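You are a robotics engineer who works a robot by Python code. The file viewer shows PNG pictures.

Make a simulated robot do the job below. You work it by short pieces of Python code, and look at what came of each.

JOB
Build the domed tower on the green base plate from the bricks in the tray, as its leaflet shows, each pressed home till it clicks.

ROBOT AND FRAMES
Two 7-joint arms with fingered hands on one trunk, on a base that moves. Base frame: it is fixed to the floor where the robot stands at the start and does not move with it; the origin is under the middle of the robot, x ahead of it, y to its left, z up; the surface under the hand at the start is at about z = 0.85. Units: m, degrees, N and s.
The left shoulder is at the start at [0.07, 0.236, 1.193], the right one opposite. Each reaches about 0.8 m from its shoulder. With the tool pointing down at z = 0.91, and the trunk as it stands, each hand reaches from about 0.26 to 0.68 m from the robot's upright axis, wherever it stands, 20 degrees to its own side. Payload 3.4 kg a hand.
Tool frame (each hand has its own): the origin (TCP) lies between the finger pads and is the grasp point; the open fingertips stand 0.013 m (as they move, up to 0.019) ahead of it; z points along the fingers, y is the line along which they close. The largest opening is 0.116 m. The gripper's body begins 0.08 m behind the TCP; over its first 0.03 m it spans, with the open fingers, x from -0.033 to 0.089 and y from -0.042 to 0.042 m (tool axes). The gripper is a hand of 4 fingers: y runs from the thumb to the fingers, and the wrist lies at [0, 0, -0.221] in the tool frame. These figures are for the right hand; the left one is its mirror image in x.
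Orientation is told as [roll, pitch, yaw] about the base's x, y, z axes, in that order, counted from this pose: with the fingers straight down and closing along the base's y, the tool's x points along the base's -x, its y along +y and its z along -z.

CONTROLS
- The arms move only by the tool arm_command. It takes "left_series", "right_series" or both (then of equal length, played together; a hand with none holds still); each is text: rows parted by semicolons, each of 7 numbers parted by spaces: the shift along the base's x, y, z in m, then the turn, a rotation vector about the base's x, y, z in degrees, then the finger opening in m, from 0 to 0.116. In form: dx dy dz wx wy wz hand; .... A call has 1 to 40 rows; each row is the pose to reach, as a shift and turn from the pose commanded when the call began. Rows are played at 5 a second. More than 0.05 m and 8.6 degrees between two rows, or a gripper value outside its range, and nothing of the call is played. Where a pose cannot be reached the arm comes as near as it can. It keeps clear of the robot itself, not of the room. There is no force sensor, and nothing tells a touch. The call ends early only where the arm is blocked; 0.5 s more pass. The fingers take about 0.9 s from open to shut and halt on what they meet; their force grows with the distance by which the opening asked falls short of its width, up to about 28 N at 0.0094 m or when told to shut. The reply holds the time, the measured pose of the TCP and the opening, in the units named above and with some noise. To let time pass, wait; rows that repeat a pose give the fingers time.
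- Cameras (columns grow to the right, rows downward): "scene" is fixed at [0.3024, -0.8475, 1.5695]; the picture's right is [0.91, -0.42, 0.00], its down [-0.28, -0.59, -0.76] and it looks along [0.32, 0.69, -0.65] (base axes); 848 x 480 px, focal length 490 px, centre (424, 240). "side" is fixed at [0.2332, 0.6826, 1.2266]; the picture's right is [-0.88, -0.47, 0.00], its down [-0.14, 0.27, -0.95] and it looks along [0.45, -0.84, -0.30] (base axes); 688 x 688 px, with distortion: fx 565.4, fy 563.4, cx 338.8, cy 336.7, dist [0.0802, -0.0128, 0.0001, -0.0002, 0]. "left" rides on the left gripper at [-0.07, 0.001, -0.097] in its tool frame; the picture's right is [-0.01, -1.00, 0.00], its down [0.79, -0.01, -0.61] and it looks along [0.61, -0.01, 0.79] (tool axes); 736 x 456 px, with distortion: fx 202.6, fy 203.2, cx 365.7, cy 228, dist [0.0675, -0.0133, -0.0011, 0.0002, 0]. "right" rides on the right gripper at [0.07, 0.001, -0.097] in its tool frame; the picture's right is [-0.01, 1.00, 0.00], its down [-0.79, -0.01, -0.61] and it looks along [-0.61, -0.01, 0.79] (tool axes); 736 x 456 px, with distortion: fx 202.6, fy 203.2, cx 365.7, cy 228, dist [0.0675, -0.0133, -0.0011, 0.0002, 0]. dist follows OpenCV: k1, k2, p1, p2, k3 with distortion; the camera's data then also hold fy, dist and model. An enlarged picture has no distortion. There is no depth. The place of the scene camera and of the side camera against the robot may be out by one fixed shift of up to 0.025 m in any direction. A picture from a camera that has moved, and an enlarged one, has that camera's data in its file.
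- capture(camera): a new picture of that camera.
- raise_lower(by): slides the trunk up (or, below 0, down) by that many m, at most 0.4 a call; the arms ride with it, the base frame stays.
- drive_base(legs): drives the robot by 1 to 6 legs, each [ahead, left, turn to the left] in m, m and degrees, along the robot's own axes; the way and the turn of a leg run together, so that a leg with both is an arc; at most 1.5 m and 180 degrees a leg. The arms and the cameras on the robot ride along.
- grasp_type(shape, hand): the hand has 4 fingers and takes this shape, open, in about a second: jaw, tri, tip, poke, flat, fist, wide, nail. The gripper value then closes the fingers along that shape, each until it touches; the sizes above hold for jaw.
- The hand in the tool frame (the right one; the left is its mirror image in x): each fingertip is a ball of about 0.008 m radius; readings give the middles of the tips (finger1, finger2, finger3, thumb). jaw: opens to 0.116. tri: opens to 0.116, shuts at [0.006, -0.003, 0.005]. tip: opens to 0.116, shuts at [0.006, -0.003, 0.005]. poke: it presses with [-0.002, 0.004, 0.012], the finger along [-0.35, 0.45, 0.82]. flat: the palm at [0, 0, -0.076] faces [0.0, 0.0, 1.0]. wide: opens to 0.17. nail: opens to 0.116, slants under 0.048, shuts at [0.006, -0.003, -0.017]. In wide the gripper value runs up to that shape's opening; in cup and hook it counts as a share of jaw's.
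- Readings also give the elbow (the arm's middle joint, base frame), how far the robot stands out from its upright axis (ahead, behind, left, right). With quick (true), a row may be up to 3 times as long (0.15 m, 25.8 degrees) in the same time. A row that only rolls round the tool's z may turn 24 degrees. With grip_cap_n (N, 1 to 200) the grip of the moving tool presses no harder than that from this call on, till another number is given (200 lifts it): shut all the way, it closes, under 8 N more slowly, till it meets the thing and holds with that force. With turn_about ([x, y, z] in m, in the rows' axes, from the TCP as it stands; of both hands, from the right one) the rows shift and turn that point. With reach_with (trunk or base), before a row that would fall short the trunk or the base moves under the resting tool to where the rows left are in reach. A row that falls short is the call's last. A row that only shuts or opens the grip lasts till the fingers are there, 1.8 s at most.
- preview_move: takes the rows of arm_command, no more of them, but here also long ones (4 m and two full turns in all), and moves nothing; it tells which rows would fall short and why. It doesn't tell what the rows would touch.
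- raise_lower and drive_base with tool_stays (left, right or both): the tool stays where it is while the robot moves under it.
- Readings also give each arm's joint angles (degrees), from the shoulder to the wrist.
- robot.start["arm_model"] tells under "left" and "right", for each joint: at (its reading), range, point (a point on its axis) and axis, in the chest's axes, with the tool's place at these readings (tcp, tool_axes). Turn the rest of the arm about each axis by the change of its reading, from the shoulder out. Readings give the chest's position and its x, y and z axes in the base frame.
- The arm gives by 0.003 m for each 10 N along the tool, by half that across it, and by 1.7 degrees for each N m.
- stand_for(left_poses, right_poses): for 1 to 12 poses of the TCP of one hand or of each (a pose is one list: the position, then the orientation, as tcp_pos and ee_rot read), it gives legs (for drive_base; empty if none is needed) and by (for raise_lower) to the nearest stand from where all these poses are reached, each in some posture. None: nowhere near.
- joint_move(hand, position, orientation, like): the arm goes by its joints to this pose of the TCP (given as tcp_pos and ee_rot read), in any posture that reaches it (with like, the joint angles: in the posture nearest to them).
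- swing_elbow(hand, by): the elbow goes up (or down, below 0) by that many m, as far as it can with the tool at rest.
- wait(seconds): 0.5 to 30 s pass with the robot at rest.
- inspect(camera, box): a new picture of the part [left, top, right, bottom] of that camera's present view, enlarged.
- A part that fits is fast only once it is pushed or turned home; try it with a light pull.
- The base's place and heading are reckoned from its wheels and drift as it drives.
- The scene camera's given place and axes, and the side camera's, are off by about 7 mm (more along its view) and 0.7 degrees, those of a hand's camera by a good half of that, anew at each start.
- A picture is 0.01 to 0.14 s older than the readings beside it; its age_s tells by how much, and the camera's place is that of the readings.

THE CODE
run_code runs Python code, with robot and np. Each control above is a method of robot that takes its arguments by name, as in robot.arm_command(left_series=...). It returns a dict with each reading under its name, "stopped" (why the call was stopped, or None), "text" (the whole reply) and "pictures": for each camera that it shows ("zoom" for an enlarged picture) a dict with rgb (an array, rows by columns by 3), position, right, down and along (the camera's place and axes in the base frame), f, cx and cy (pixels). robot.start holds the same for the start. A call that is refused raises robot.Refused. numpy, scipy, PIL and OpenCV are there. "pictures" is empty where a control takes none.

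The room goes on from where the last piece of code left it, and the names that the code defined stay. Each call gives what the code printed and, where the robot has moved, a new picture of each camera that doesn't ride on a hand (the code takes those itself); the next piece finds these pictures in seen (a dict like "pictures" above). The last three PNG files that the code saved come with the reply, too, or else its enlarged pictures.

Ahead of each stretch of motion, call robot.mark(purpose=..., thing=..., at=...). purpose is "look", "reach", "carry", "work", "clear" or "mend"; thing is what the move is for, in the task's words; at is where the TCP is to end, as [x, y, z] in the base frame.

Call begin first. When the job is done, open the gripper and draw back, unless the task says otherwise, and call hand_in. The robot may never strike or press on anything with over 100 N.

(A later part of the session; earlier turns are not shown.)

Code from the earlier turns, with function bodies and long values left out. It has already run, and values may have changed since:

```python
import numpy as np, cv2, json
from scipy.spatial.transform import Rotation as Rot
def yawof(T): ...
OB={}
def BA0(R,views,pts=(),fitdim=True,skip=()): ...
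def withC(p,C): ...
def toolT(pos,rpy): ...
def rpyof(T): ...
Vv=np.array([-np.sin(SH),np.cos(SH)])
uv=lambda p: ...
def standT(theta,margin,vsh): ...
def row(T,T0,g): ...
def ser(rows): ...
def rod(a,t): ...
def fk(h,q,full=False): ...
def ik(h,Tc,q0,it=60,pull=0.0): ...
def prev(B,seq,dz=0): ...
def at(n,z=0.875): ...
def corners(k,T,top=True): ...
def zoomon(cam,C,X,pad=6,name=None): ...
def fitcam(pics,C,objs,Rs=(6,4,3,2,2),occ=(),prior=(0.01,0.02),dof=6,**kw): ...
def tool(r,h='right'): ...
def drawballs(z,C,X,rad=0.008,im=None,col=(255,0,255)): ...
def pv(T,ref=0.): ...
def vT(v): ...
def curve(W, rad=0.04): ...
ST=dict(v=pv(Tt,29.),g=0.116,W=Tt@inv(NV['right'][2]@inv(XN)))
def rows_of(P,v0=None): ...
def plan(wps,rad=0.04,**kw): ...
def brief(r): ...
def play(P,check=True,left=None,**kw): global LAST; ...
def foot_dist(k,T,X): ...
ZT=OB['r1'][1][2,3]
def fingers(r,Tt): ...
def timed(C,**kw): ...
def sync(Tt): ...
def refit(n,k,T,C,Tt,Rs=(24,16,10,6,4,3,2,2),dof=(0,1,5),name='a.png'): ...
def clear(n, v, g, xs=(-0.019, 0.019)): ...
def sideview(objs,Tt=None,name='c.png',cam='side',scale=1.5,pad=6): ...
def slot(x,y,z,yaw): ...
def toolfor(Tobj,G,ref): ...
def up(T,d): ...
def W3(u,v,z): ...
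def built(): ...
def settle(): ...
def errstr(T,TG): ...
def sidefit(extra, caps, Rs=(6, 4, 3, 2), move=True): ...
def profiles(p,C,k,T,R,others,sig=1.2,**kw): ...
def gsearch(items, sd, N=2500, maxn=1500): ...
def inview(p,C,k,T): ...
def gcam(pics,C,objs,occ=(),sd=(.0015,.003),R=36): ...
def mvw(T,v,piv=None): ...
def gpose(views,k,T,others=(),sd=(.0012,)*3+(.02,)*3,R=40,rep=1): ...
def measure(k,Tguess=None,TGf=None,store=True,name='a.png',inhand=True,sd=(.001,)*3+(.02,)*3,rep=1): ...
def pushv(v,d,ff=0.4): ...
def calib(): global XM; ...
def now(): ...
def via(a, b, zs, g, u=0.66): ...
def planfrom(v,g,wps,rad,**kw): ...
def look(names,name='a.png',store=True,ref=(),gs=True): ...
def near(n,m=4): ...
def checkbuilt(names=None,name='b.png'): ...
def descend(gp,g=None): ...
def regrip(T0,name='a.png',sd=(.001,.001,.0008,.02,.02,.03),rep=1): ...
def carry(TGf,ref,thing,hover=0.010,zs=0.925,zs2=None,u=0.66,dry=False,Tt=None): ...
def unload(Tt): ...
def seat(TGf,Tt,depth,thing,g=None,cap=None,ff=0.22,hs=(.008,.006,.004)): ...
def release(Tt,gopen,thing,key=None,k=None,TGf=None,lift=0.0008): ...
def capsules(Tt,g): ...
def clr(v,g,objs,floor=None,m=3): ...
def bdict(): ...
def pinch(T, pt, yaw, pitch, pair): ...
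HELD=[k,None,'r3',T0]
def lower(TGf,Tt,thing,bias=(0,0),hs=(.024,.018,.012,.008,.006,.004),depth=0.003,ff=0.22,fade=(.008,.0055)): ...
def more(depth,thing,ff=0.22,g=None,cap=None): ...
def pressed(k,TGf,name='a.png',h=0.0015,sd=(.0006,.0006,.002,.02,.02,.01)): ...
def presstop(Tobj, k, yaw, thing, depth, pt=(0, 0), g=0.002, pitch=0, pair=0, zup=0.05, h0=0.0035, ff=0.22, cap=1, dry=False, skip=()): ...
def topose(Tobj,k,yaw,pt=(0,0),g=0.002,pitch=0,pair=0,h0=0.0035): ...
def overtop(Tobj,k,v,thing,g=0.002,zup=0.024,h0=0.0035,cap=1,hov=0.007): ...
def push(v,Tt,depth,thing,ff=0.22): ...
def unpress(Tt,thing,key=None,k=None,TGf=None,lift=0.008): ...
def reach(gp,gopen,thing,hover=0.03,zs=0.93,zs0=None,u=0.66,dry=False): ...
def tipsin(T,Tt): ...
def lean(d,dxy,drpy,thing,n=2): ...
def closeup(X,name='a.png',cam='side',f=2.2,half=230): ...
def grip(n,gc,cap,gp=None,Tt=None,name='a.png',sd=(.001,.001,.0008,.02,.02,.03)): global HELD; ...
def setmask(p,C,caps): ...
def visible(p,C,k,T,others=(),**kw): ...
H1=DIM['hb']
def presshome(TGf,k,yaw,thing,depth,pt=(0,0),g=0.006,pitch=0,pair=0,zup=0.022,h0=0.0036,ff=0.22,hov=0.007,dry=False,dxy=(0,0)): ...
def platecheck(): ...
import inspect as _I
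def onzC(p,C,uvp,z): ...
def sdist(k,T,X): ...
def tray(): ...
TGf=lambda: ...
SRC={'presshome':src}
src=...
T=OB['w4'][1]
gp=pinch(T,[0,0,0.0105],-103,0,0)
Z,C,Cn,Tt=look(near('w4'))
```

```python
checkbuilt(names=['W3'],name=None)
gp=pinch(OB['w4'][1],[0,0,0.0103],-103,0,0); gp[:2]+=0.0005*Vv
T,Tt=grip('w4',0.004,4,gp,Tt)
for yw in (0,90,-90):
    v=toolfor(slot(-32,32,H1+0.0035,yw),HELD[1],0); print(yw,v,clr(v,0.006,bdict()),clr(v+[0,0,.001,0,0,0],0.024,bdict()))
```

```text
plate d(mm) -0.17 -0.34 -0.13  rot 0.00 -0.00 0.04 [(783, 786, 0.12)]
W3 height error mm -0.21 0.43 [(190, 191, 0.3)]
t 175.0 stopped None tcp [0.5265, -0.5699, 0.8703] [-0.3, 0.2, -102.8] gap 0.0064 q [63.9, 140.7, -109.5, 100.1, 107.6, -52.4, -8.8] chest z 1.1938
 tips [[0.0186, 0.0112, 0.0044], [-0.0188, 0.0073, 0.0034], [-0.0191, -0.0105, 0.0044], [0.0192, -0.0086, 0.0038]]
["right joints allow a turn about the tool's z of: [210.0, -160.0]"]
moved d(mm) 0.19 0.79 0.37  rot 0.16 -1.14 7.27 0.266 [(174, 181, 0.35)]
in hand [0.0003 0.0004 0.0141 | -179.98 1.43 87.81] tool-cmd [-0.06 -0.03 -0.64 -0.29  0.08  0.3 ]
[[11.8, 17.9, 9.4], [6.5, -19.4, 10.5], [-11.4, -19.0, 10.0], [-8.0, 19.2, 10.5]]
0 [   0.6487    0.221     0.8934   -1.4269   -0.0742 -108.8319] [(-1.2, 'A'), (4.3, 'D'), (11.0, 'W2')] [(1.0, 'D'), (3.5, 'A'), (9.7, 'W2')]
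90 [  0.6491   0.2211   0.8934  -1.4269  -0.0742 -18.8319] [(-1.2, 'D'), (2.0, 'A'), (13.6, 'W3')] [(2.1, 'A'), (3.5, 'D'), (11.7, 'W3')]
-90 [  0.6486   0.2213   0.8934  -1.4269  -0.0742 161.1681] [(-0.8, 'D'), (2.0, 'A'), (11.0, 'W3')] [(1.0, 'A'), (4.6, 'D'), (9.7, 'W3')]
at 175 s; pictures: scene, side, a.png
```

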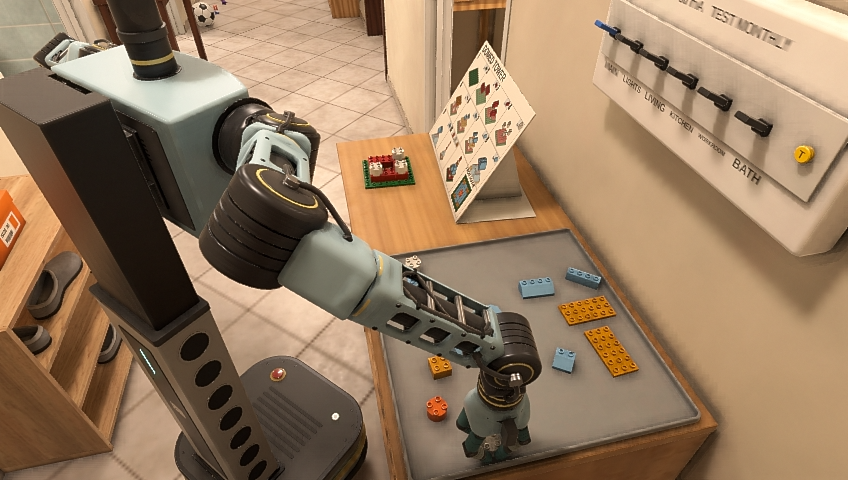

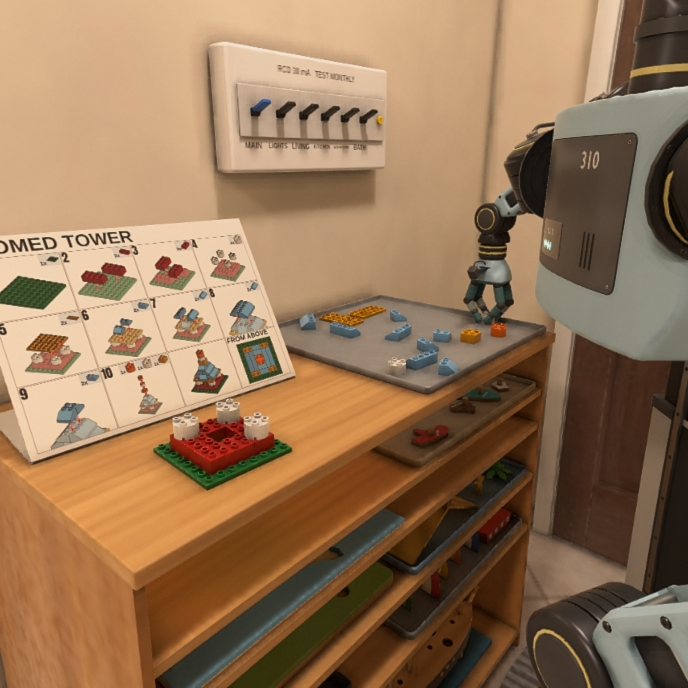

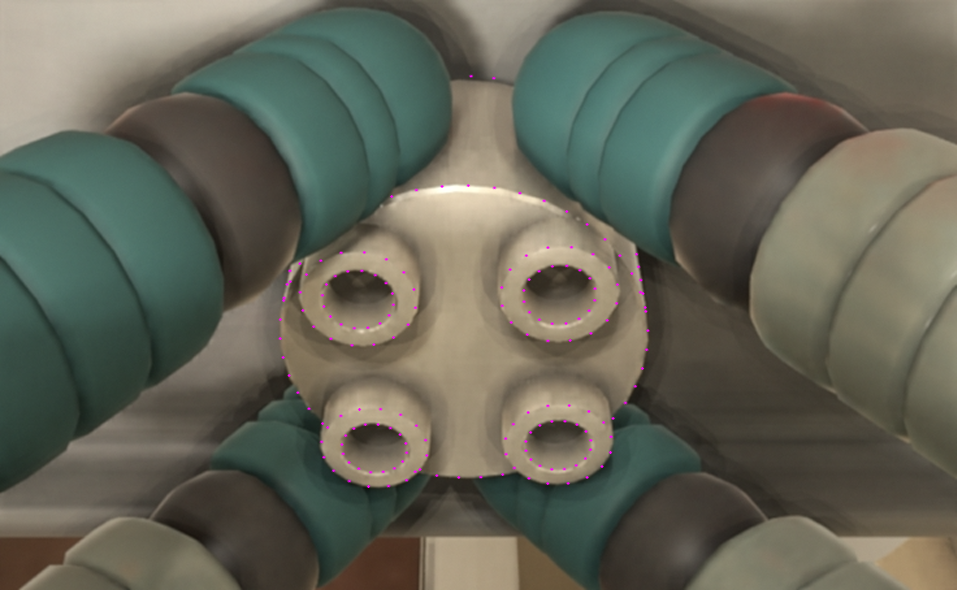

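```python
TGf=lambda:slot(-32,32,H1,90)
carry(TGf,-19,'white round brick',hover=0.010,zs=0.92,zs2=0.935,u=0.62)
T,Tt=measure('r22',TGf=TGf,sd=(.001,.001,.001,.03,.03,.08),rep=2)
```

```text
rows 24 to [  0.6491   0.2211   0.8999  -1.4269  -0.0742 -18.8319]
t 181.0 stopped None tcp [0.6564, 0.2198, 0.8999] [-1.6, -0.2, -18.6] gap 0.006 q [69.9, 6.6, -72.9, 66.8, 66.0, -96.3, 13.6] chest z 1.1952
 tips [[0.0186, 0.0112, 0.0044], [-0.0193, 0.0062, 0.0033], [-0.019, -0.0101, 0.0046], [0.0188, -0.0082, 0.004]]
["right joints allow a turn about the tool's z of: [180.0, -180.0]"]
plate d(mm) -0.19 0.12 0.00  rot 0.00 0.00 -0.01 [(496, 501, 0.17)]
  plate pose updated
cam vs guess [ 0.63 -0.57 -0.16  0.    0.13  0.08] 0.357 {'n': 1134, 'med': 0.37, 'sd': array([0.18, 0.17, 0.05, 0.06, 0.06, 0.03])}
OFFSET  : d(mm) 1.54 0.11 9.75  rot -0.75 -0.99 1.42 0.356 [(171, 178, 0.44), (119, 129, 0.27)]
tool-cmd [ 0.89 -0.02  0.08 -0.07 -0.09  0.33]
in hand [-0.0002 0.0004 0.0144 | 179.10 0.74 86.74]
at 181 s; pictures: scene, side, a.png
```

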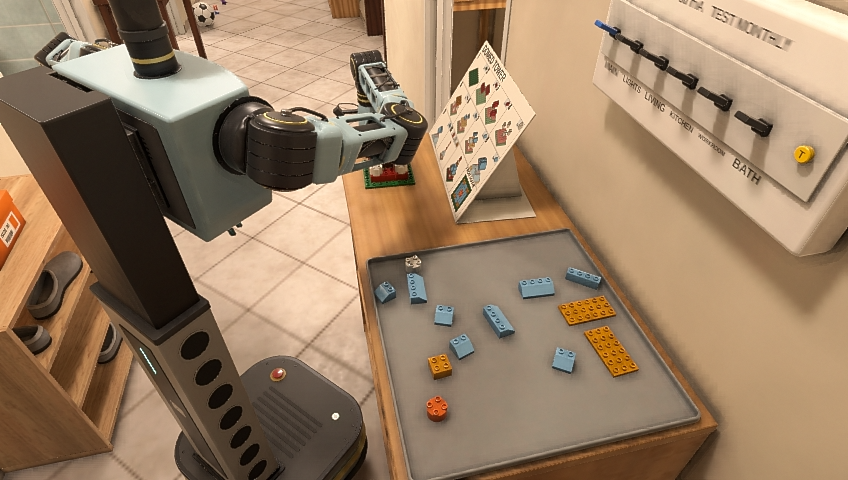

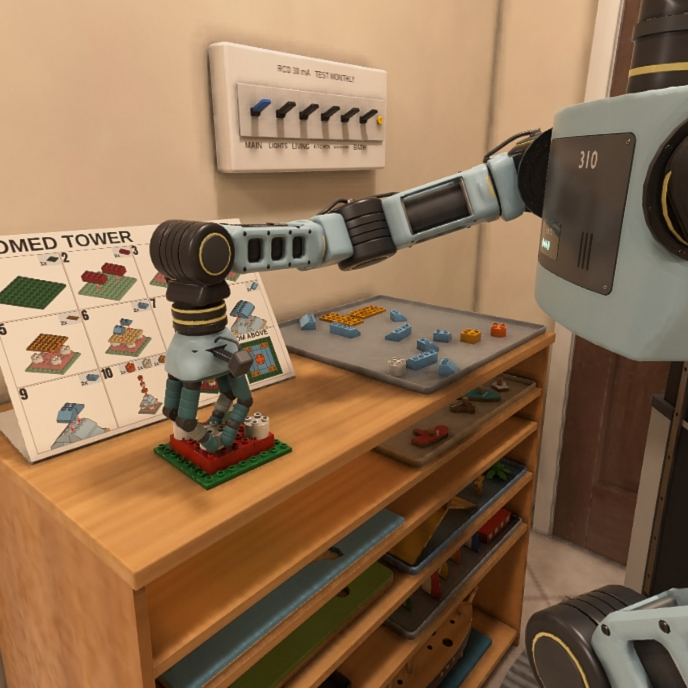

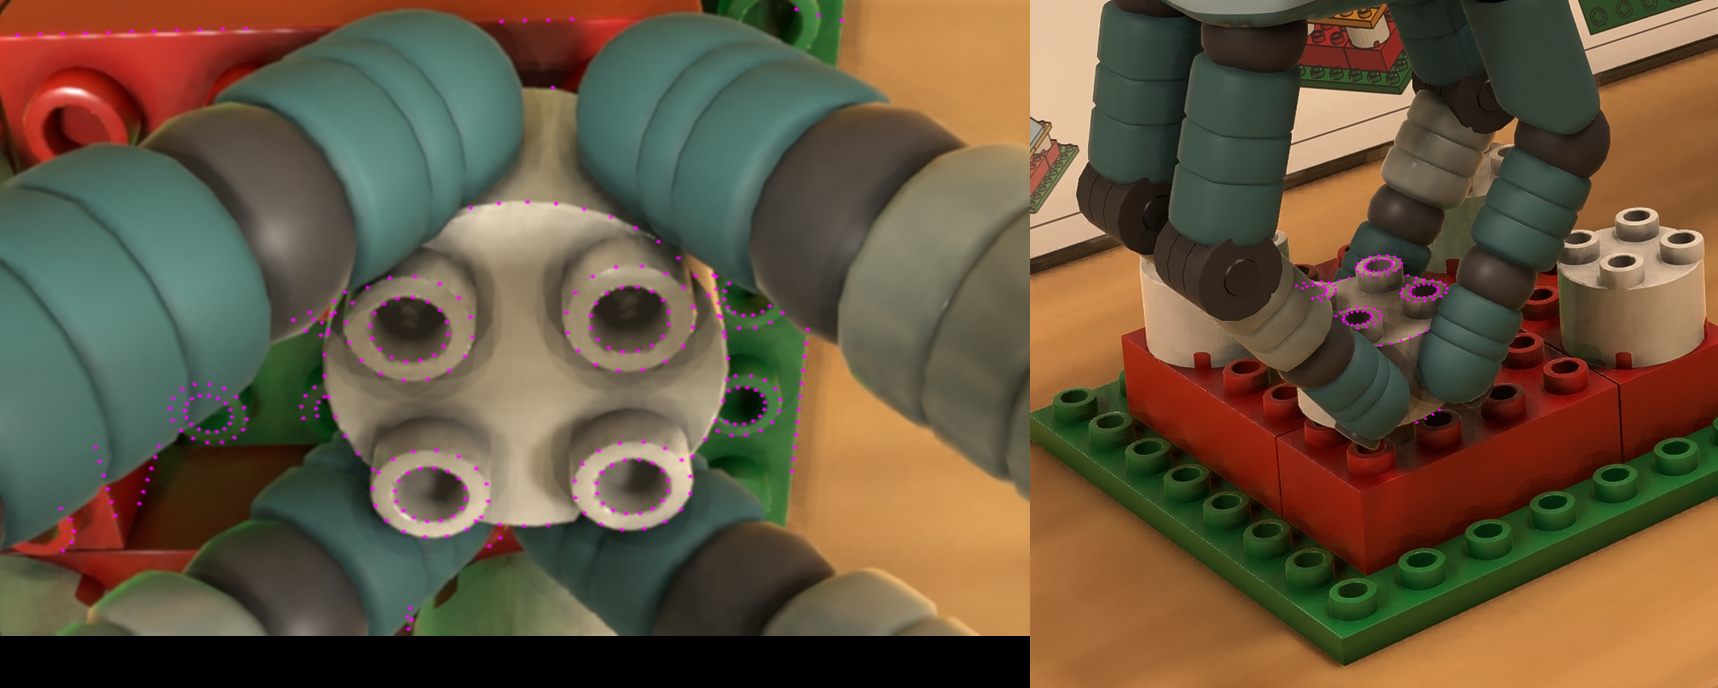

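```python
lower(TGf,Tt,'white round brick',hs=(.008,.0065,.005,.004),depth=0.0012)
T,Tt=pressed('r22',TGf,h=0.0036,sd=(.0006,.0006,.001,.02,.02,.02))
```

```text
t 182.3 stopped None tcp [0.6555, 0.2183, 0.893] [-1.1, 0.8, -20.1] gap 0.006 q [68.9, 7.1, -72.5, 67.0, 65.9, -95.3, 14.6] chest z 1.1953
 tips [[0.0186, 0.0112, 0.0044], [-0.0193, 0.0062, 0.0033], [-0.019, -0.0101, 0.0046], [0.0188, -0.0082, 0.004]]
["right joints allow a turn about the tool's z of: [180.0, -190.0]"]
plate d(mm) 0.63 -0.71 0.00  rot 0.00 0.00 -0.15 [(497, 501, 0.15)]
  plate pose updated
cam vs guess [ 0.57 -0.14 -0.09 -0.06  0.02  0.07] 0.359 {'n': 1057, 'med': 0.39, 'sd': array([0.16, 0.17, 0.05, 0.06, 0.06, 0.02])}
OFFSET  : d(mm) 0.01 0.10 3.61  rot -0.26 0.03 0.11 0.357 [(174, 178, 0.36), (120, 130, 0.31)]
tool-cmd [ 0.48 -0.75  0.59 -0.21 -0.08 -0.12]
in hand [-0.0000 0.0003 0.0142 | 179.20 0.70 86.66]
[[12.1, 17.8, 9.9], [4.9, -19.7, 10.6], [-11.4, -18.5, 9.5], [-7.3, 19.1, 10.6]]
at 182 s; pictures: scene, side, a.png
```

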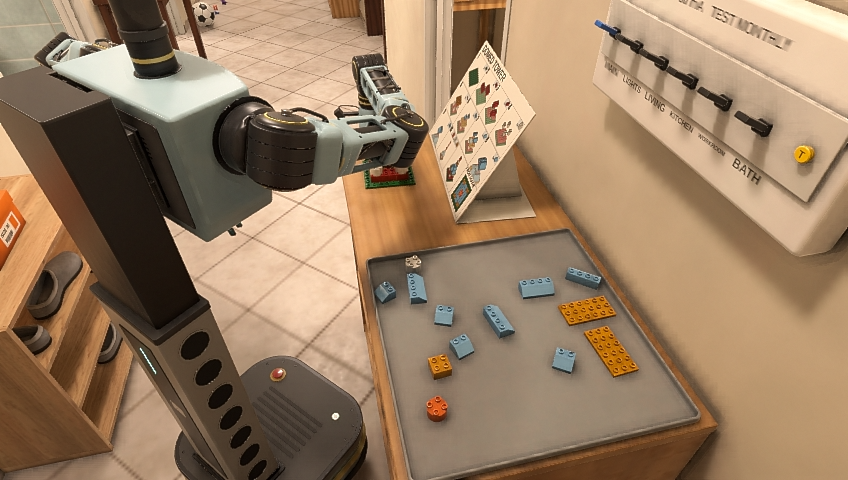

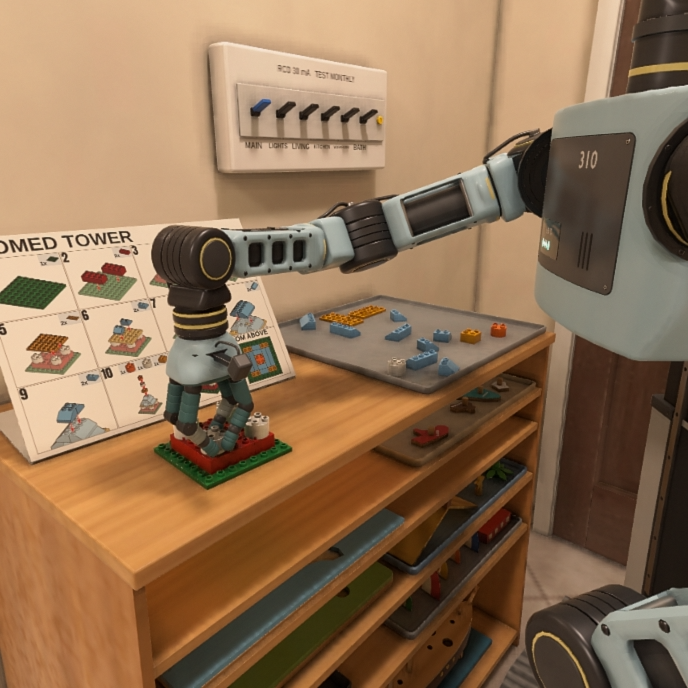

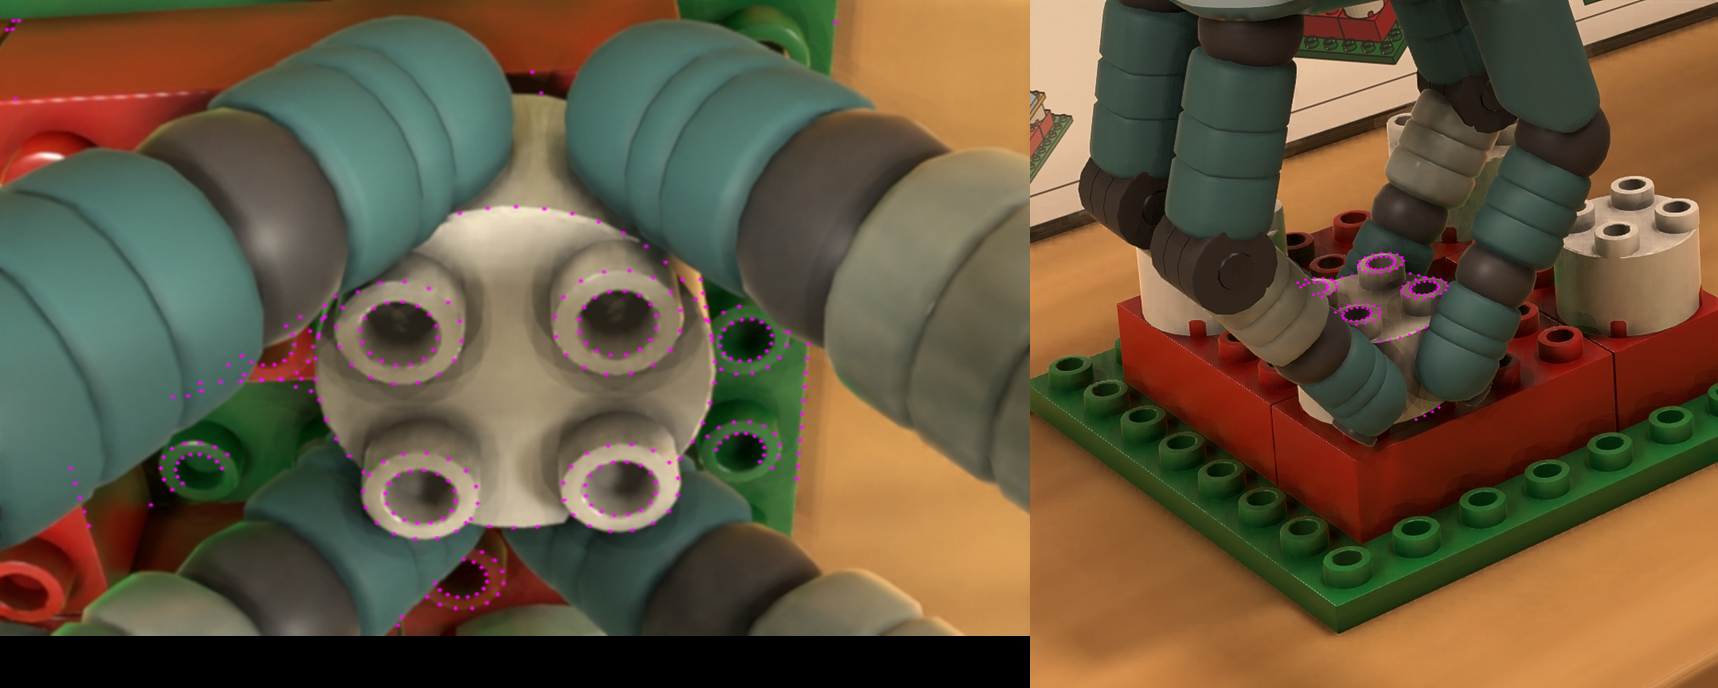

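```python
release(Tt,0.024,'white round brick',lift=0.002)
platecheck()
presshome(TGf,'r22',yawof(OB['base'][1]),'white round brick',0.0178,pair=1,dxy=(-1.0,0),zup=0.022)
T,Tt=pressed('r22',TGf,h=0.0005,sd=(.0006,.0006,.002,.04,.04,.01))
```

```text
t 183.5 stopped None tcp [0.6548, 0.2189, 0.8953] [-1.1, 0.7, -20.2] gap 0.0247 q [68.9, 7.2, -72.4, 67.3, 65.9, -95.5, 14.8] chest z 1.1952
 tips [[0.0189, 0.021, 0.0052], [-0.0192, 0.0199, 0.0049], [-0.0194, -0.0217, 0.005], [0.0193, -0.0203, 0.0051]]
["right joints allow a turn about the tool's z of: [180.0, -190.0]"]
plate d(mm) -0.15 -0.34 -0.01  rot 0.00 0.00 0.16 [(774, 786, 0.17)]
way (4.5, 'it') others when home [(6.9, 'W2'), (15.7, 'D')]
t 186.6 stopped None tcp [0.6738, 0.2121, 0.9159] [0.1, 0.4, -16.8] gap 0.0123 q [70.7, 8.0, -70.8, 65.4, 66.4, -96.1, 8.6] chest z 1.1956
 tips [[0.0192, 0.0113, 0.0028], [-0.0188, 0.0122, 0.0034], [-0.0189, -0.0106, 0.0041], [0.0194, -0.0112, 0.0033]]
["right joints allow a turn about the tool's z of: [170.0, -180.0]"]
plate d(mm) -0.07 0.07 0.00  rot 0.00 0.00 0.00 [(496, 501, 0.16)]
cam vs guess [-0.24  0.47 -0.75 -0.06  0.05 -0.02] 0.385 {'n': 1361, 'med': 0.49, 'sd': array([0.16, 0.13, 0.06, 0.05, 0.06, 0.03])}
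OFFSET  : d(mm) -0.04 -0.25 4.51  rot 0.16 -0.31 -2.71 0.317 [(108, 135, 0.59), (146, 162, 0.57)]
tool-cmd [-2.79 -2.65 17.09  0.23  0.5  -0.13]
in hand [0.0187 0.0002 0.0347 | 179.18 -0.05 92.58]
[[11.0, 0.6, 32.0], [13.6, -37.3, 30.8], [-9.1, -38.4, 30.1], [-11.5, -0.2, 31.4]]
at 187 s; pictures: scene, side, a.png
```

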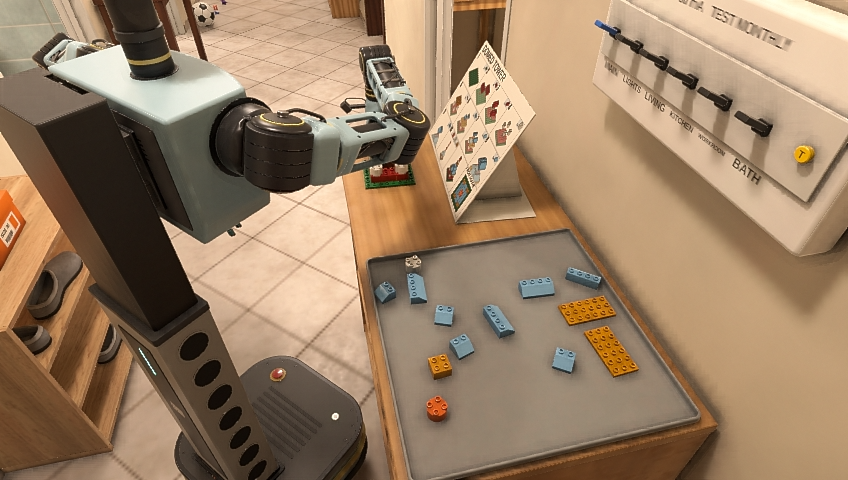

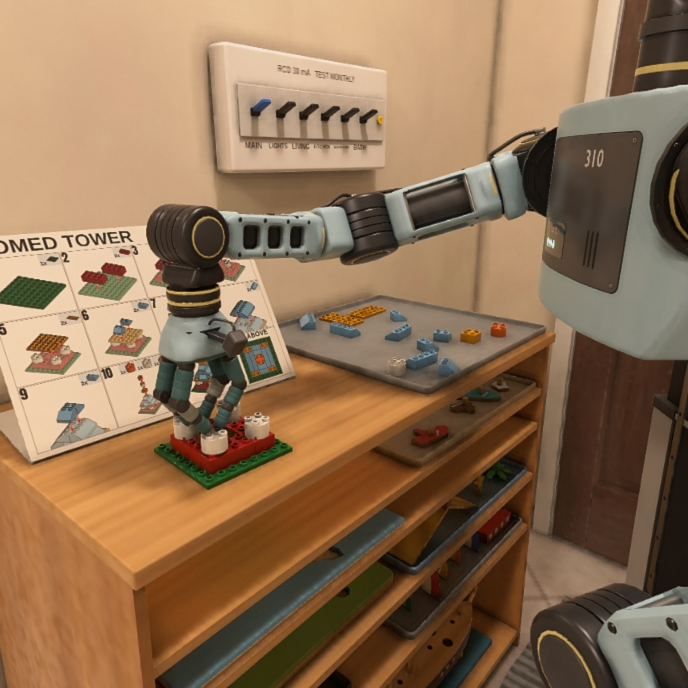

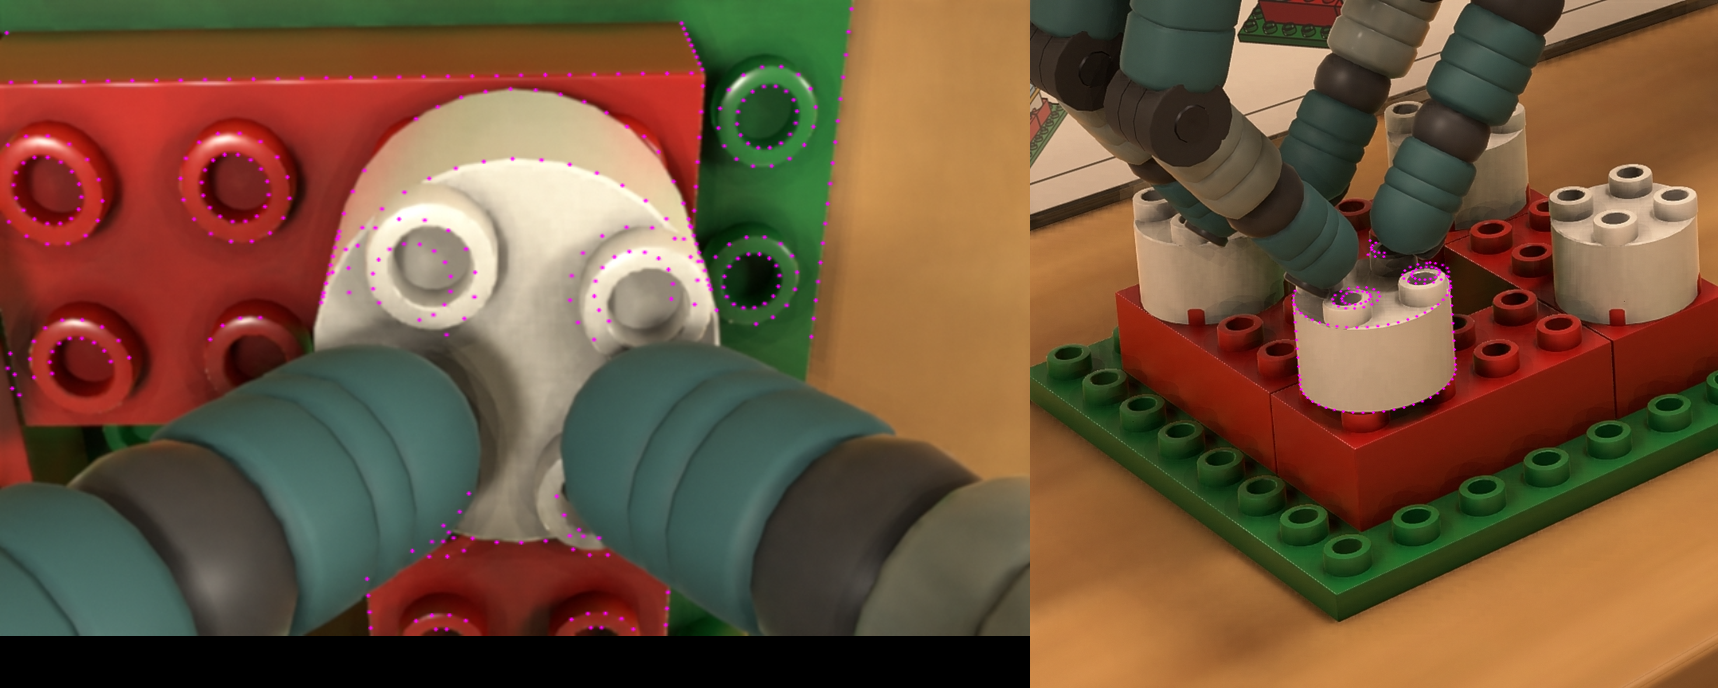

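```python
for a in (10,-10):
    T,Tt=measure('r22',Tguess=up(slot(-32,32,H1,90+a),0.0043),TGf=TGf,store=False,sd=(.0005,.0005,.0005,.01,.01,.06),rep=2,name='a.png' if a==10 else 'b.png')
    tipsin(T,Tt)
```

```text
plate d(mm) -0.07 0.07 0.00  rot 0.00 0.00 0.00 [(496, 501, 0.16)]
cam vs guess [-0.23  0.52 -0.73 -0.04  0.05 -0.02] 0.378 {'n': 1487, 'med': 0.49, 'sd': array([0.17, 0.13, 0.05, 0.05, 0.06, 0.03])}
OFFSET  : d(mm) -0.06 -0.27 4.56  rot 0.02 -0.24 16.63 0.33 [(102, 145, 0.46), (137, 151, 0.51)]
tool-cmd [-2.77 -2.66 17.07  0.24  0.52 -0.13]
in hand [0.0187 0.0002 0.0347 | 179.32 -0.39 73.24]
tips in piece [[10.6, -3.1, 31.9], [0.5, -39.7, 30.8], [-21.4, -33.2, 30.1], [-10.9, 3.6, 31.4]]
plate d(mm) -0.07 0.07 0.00  rot 0.00 0.00 0.01 [(496, 501, 0.15)]
cam vs guess [-0.23  0.51 -0.73 -0.04  0.05 -0.02] 0.38 {'n': 1454, 'med': 0.49, 'sd': array([0.16, 0.13, 0.05, 0.05, 0.06, 0.03])}
OFFSET  : d(mm) 0.08 -0.35 4.05  rot -0.10 -0.18 -11.88 0.455 [(133, 137, 0.68), (161, 164, 0.39)]
tool-cmd [-2.77 -2.66 17.07  0.23  0.52 -0.13]
in hand [0.0185 0.0001 0.0352 | 179.26 -0.20 101.75]
tips in piece [[10.7, 2.5, 32.5], [19.3, -34.5, 31.4], [-3.0, -39.2, 30.6], [-11.4, -1.9, 31.8]]
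at 187 s; pictures: a.png, b.png
```

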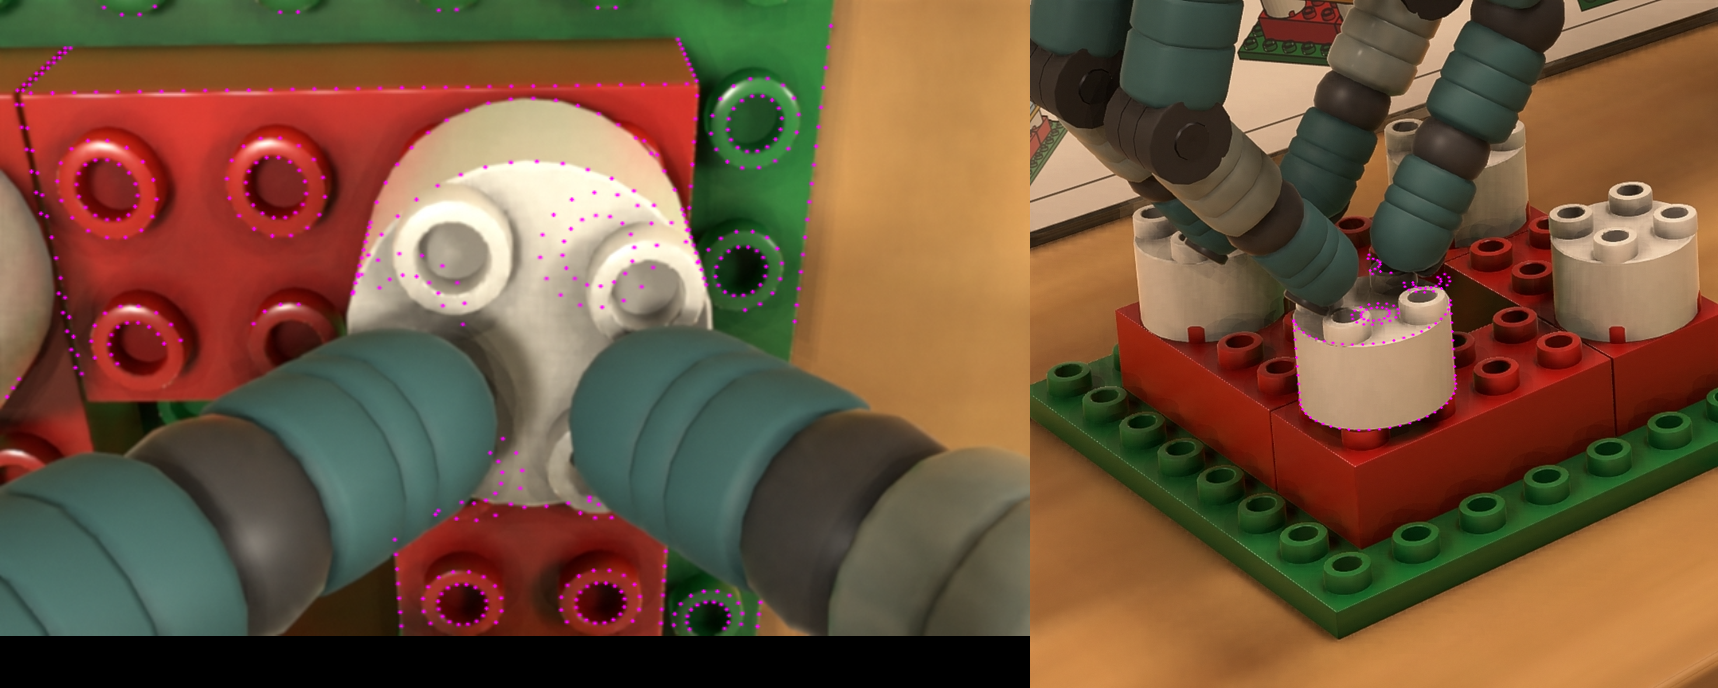

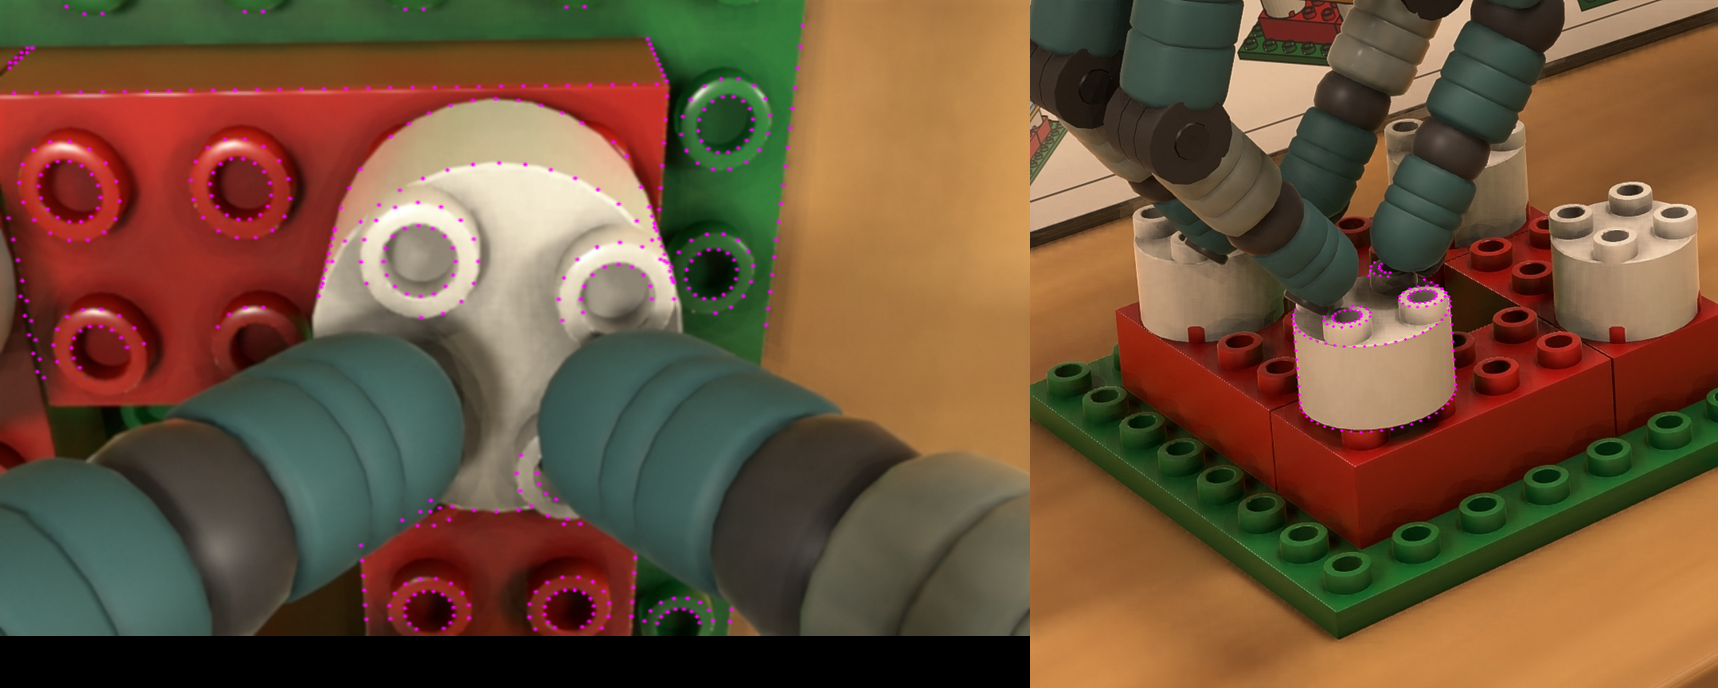

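```python
vm=pv(Tt,ST['v'][5]); vm[3:5]=0; vm[2]-=0.0016; va=ST['v'].copy(); g=ST['g']; c=T[:3,3].copy()
P=[np.r_[va+(vm-va)*s,g] for s in (.3,.6,.85,1,1)]
def turnabout(v,c,a):
    w=v.copy(); R=Rot.from_euler('z',a,degrees=True).as_matrix(); w[:2]=(c+R@(v[:3]-c))[:2]; w[5]+=a; return w
P+=[np.r_[turnabout(vm,c,a),g] for a in (2.5,6,9.5,12.3)]
robot.mark(purpose='mend',thing='white round brick',at=list(P[-1][:3])); play(np.array(P))
for a in (0,-7):
    T,Tt=measure('r22',Tguess=up(slot(-32,32,H1,90+a),0.0038),TGf=TGf,store=False,sd=(.0008,.0008,.0005,.01,.01,.06),rep=2,name='a.png' if a==0 else None)
    tipsin(T,Tt)
```

```text
t 189.0 stopped None tcp [0.6727, 0.2151, 0.9158] [0.1, 0.0, -4.8] gap 0.0093 q [72.4, 8.7, -73.0, 66.9, 68.3, -95.5, -1.8] chest z 1.1939
 tips [[0.0184, 0.0096, 0.0047], [-0.0188, 0.0122, 0.0034], [-0.0189, -0.0106, 0.0041], [0.0193, -0.0103, 0.0043]]
["right joints allow a turn about the tool's z of: [180.0, -170.0]"]
plate d(mm) -0.04 0.08 0.00  rot 0.00 0.00 0.01 [(495, 500, 0.16)]
cam vs guess [ 0.35  1.4   0.11 -0.03 -0.12  0.11] 0.327 {'n': 1878, 'med': 0.48, 'sd': array([0.15, 0.12, 0.05, 0.05, 0.05, 0.03])}
OFFSET  : d(mm) 0.04 -0.29 4.16  rot 0.04 -0.33 -11.90 0.405 [(121, 126, 0.6), (143, 147, 0.42)]
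tool-cmd [-0.42 -1.14  2.57  0.05  0.03 -0.41]
in hand [0.0185 0.0013 0.0359 | 179.63 0.04 113.67]
tips in piece [[7.7, 3.0, 31.2], [25.0, -30.0, 32.3], [4.1, -39.3, 31.5], [-10.9, -4.2, 31.6]]
plate d(mm) -0.04 0.08 0.00  rot 0.00 0.00 0.00 [(495, 500, 0.16)]
cam vs guess [ 0.37  1.4   0.12 -0.03 -0.13  0.11] 0.328 {'n': 1899, 'med': 0.47, 'sd': array([0.15, 0.12, 0.05, 0.05, 0.05, 0.03])}
OFFSET  : d(mm) 0.04 -0.28 4.13  rot 0.07 -0.23 -11.94 0.463 [(122, 126, 0.58), (145, 147, 0.4)]
tool-cmd [-0.41 -1.14  2.56  0.04  0.03 -0.41]
in hand [0.0186 0.0013 0.0359 | 179.73 0.07 113.70]
tips in piece [[7.7, 3.0, 31.2], [25.0, -30.0, 32.3], [4.2, -39.2, 31.6], [-10.9, -4.1, 31.6]]
at 189 s; pictures: scene, side, a.png
```

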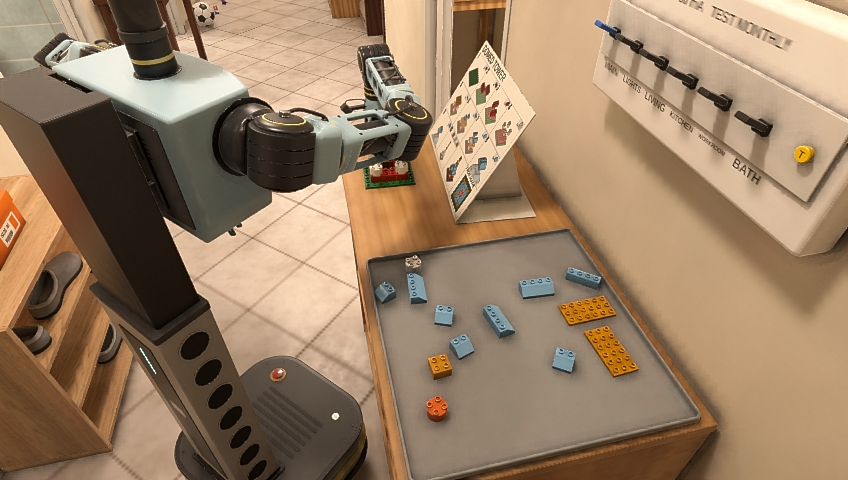

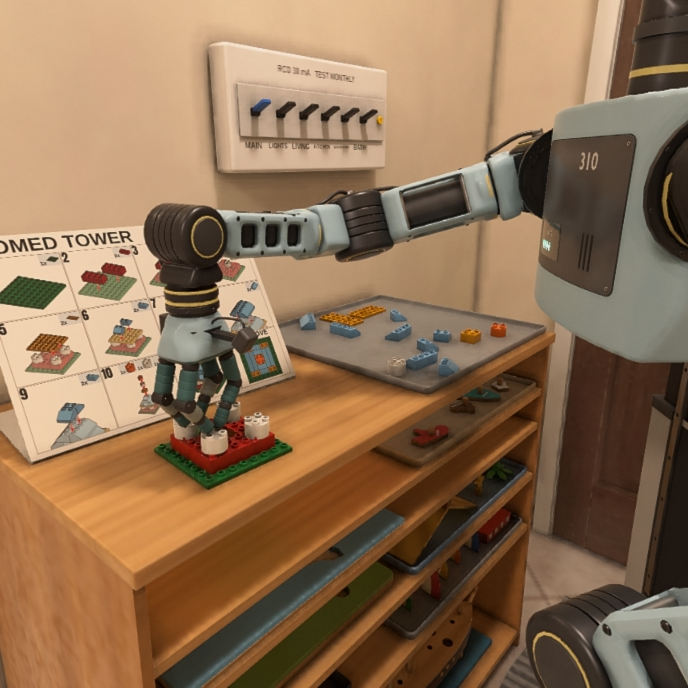

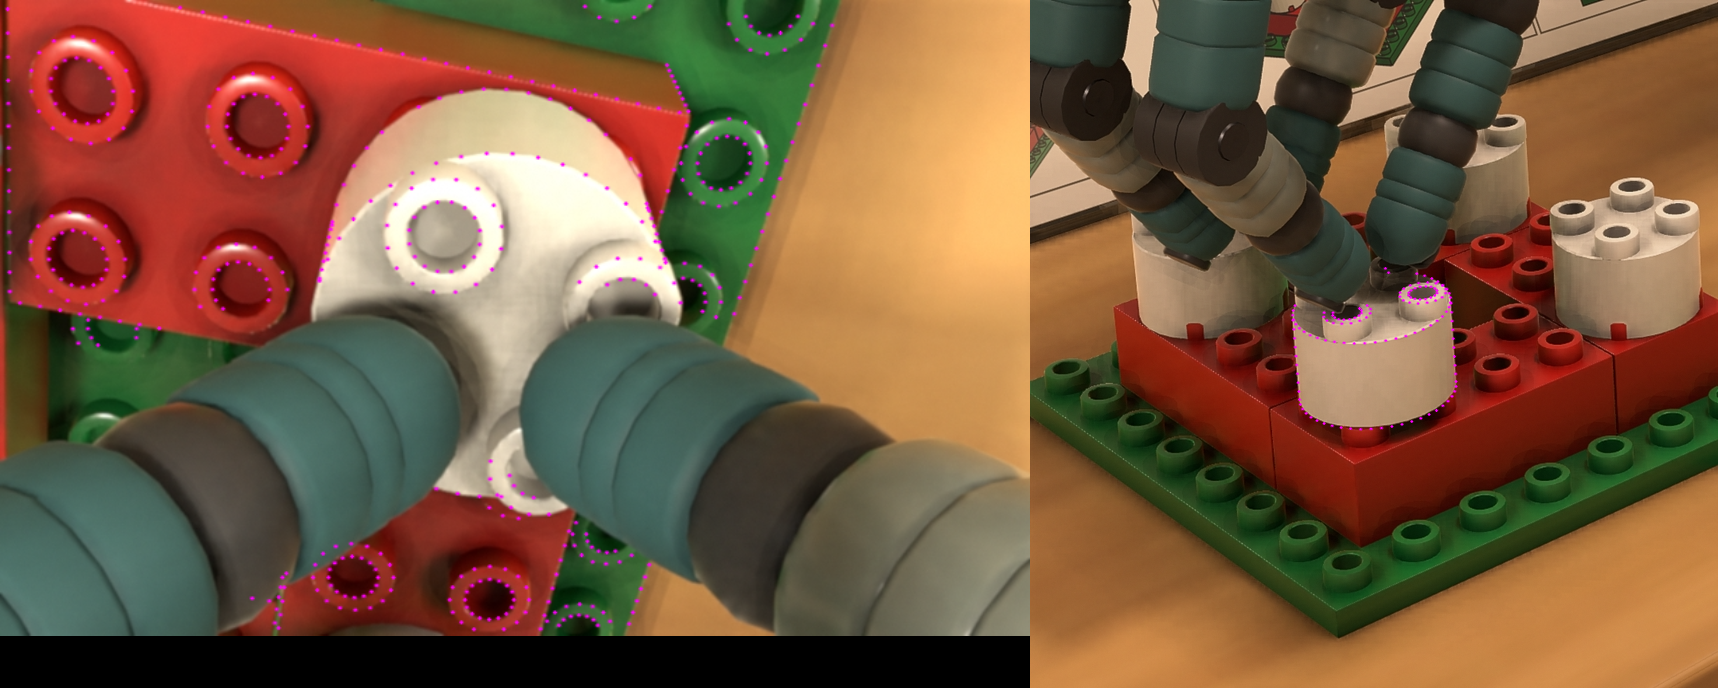

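```python
Tr=T.copy(); gp=pinch(Tr,[0,0,0.0115],-20,0,0); gp[3:5]=0
ob=bdict(); ob['it']=('r22',Tr); sync(Tt); v0=ST['v'].copy(); v0[3:5]=0
ST['v'][2]-=0.0025
P=[np.r_[v0+[0,0,.002,0,0,0],0.006],np.r_[v0+[0,0,.005,0,0,0],0.027]]
top_=gp.copy(); top_[2]=v0[2]+0.005
for s in (.25,.6,.9,1): P.append(np.r_[v0+[0,0,.005,0,0,0]+(top_-v0-[0,0,.005,0,0,0])*s,0.027])
for h in (.016,.009,.004,.001,0): P.append(np.r_[gp+[0,0,h,0,0,0],0.027])
print([clr(p[:6],p[6],ob,m=1)[0] for p in P])
robot.mark(purpose='mend',thing='white round brick',at=list(gp[:3])); play(np.array(P))
T,Tt=measure('r22',Tguess=Tr,TGf=TGf,store=True,sd=(.0008,.0008,.0005,.01,.01,.04),rep=1); tipsin(T,Tt)
```

```text
[(0.2, 'it'), (5.9, 'it'), (6.2, 'it'), (7.5, 'it'), (9.3, 'it'), (10.0, 'it'), (5.4, 'it'), (4.7, 'it'), (4.7, 'it'), (3.5, 'A'), (2.6, 'A')]
t 191.6 stopped None tcp [0.6549, 0.2183, 0.8974] [-0.2, -0.1, -19.8] gap 0.0271 q [69.0, 7.9, -72.5, 69.3, 65.2, -95.3, 15.5] chest z 1.193
 tips [[0.0193, 0.0207, 0.0048], [-0.019, 0.0215, 0.0045], [-0.0201, -0.0208, 0.0053], [0.0184, -0.0223, 0.0036]]
["right joints allow a turn about the tool's z of: [180.0, -190.0]"]
plate d(mm) -0.03 0.08 0.00  rot 0.00 0.00 -0.00 [(497, 500, 0.17)]
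cam vs guess [ 1.42  0.41  0.18 -0.05  0.06  0.02] 0.305 {'n': 1451, 'med': 0.39, 'sd': array([0.14, 0.13, 0.05, 0.05, 0.05, 0.02])}
OFFSET  : d(mm) -0.10 -0.48 4.14  rot -0.08 -0.23 -10.87 0.382 [(214, 222, 0.48), (188, 188, 0.34)]
tool-cmd [ 0.08  0.24  0.27 -0.09 -0.14  0.36]
in hand [0.0001 -0.0004 0.0166 | 179.91 0.02 97.86]
tips in piece [[18.3, 21.9, 11.8], [24.3, -16.0, 12.0], [-17.4, -22.8, 11.2], [-24.2, 15.1, 13.0]]
at 192 s; pictures: scene, side, a.png
```

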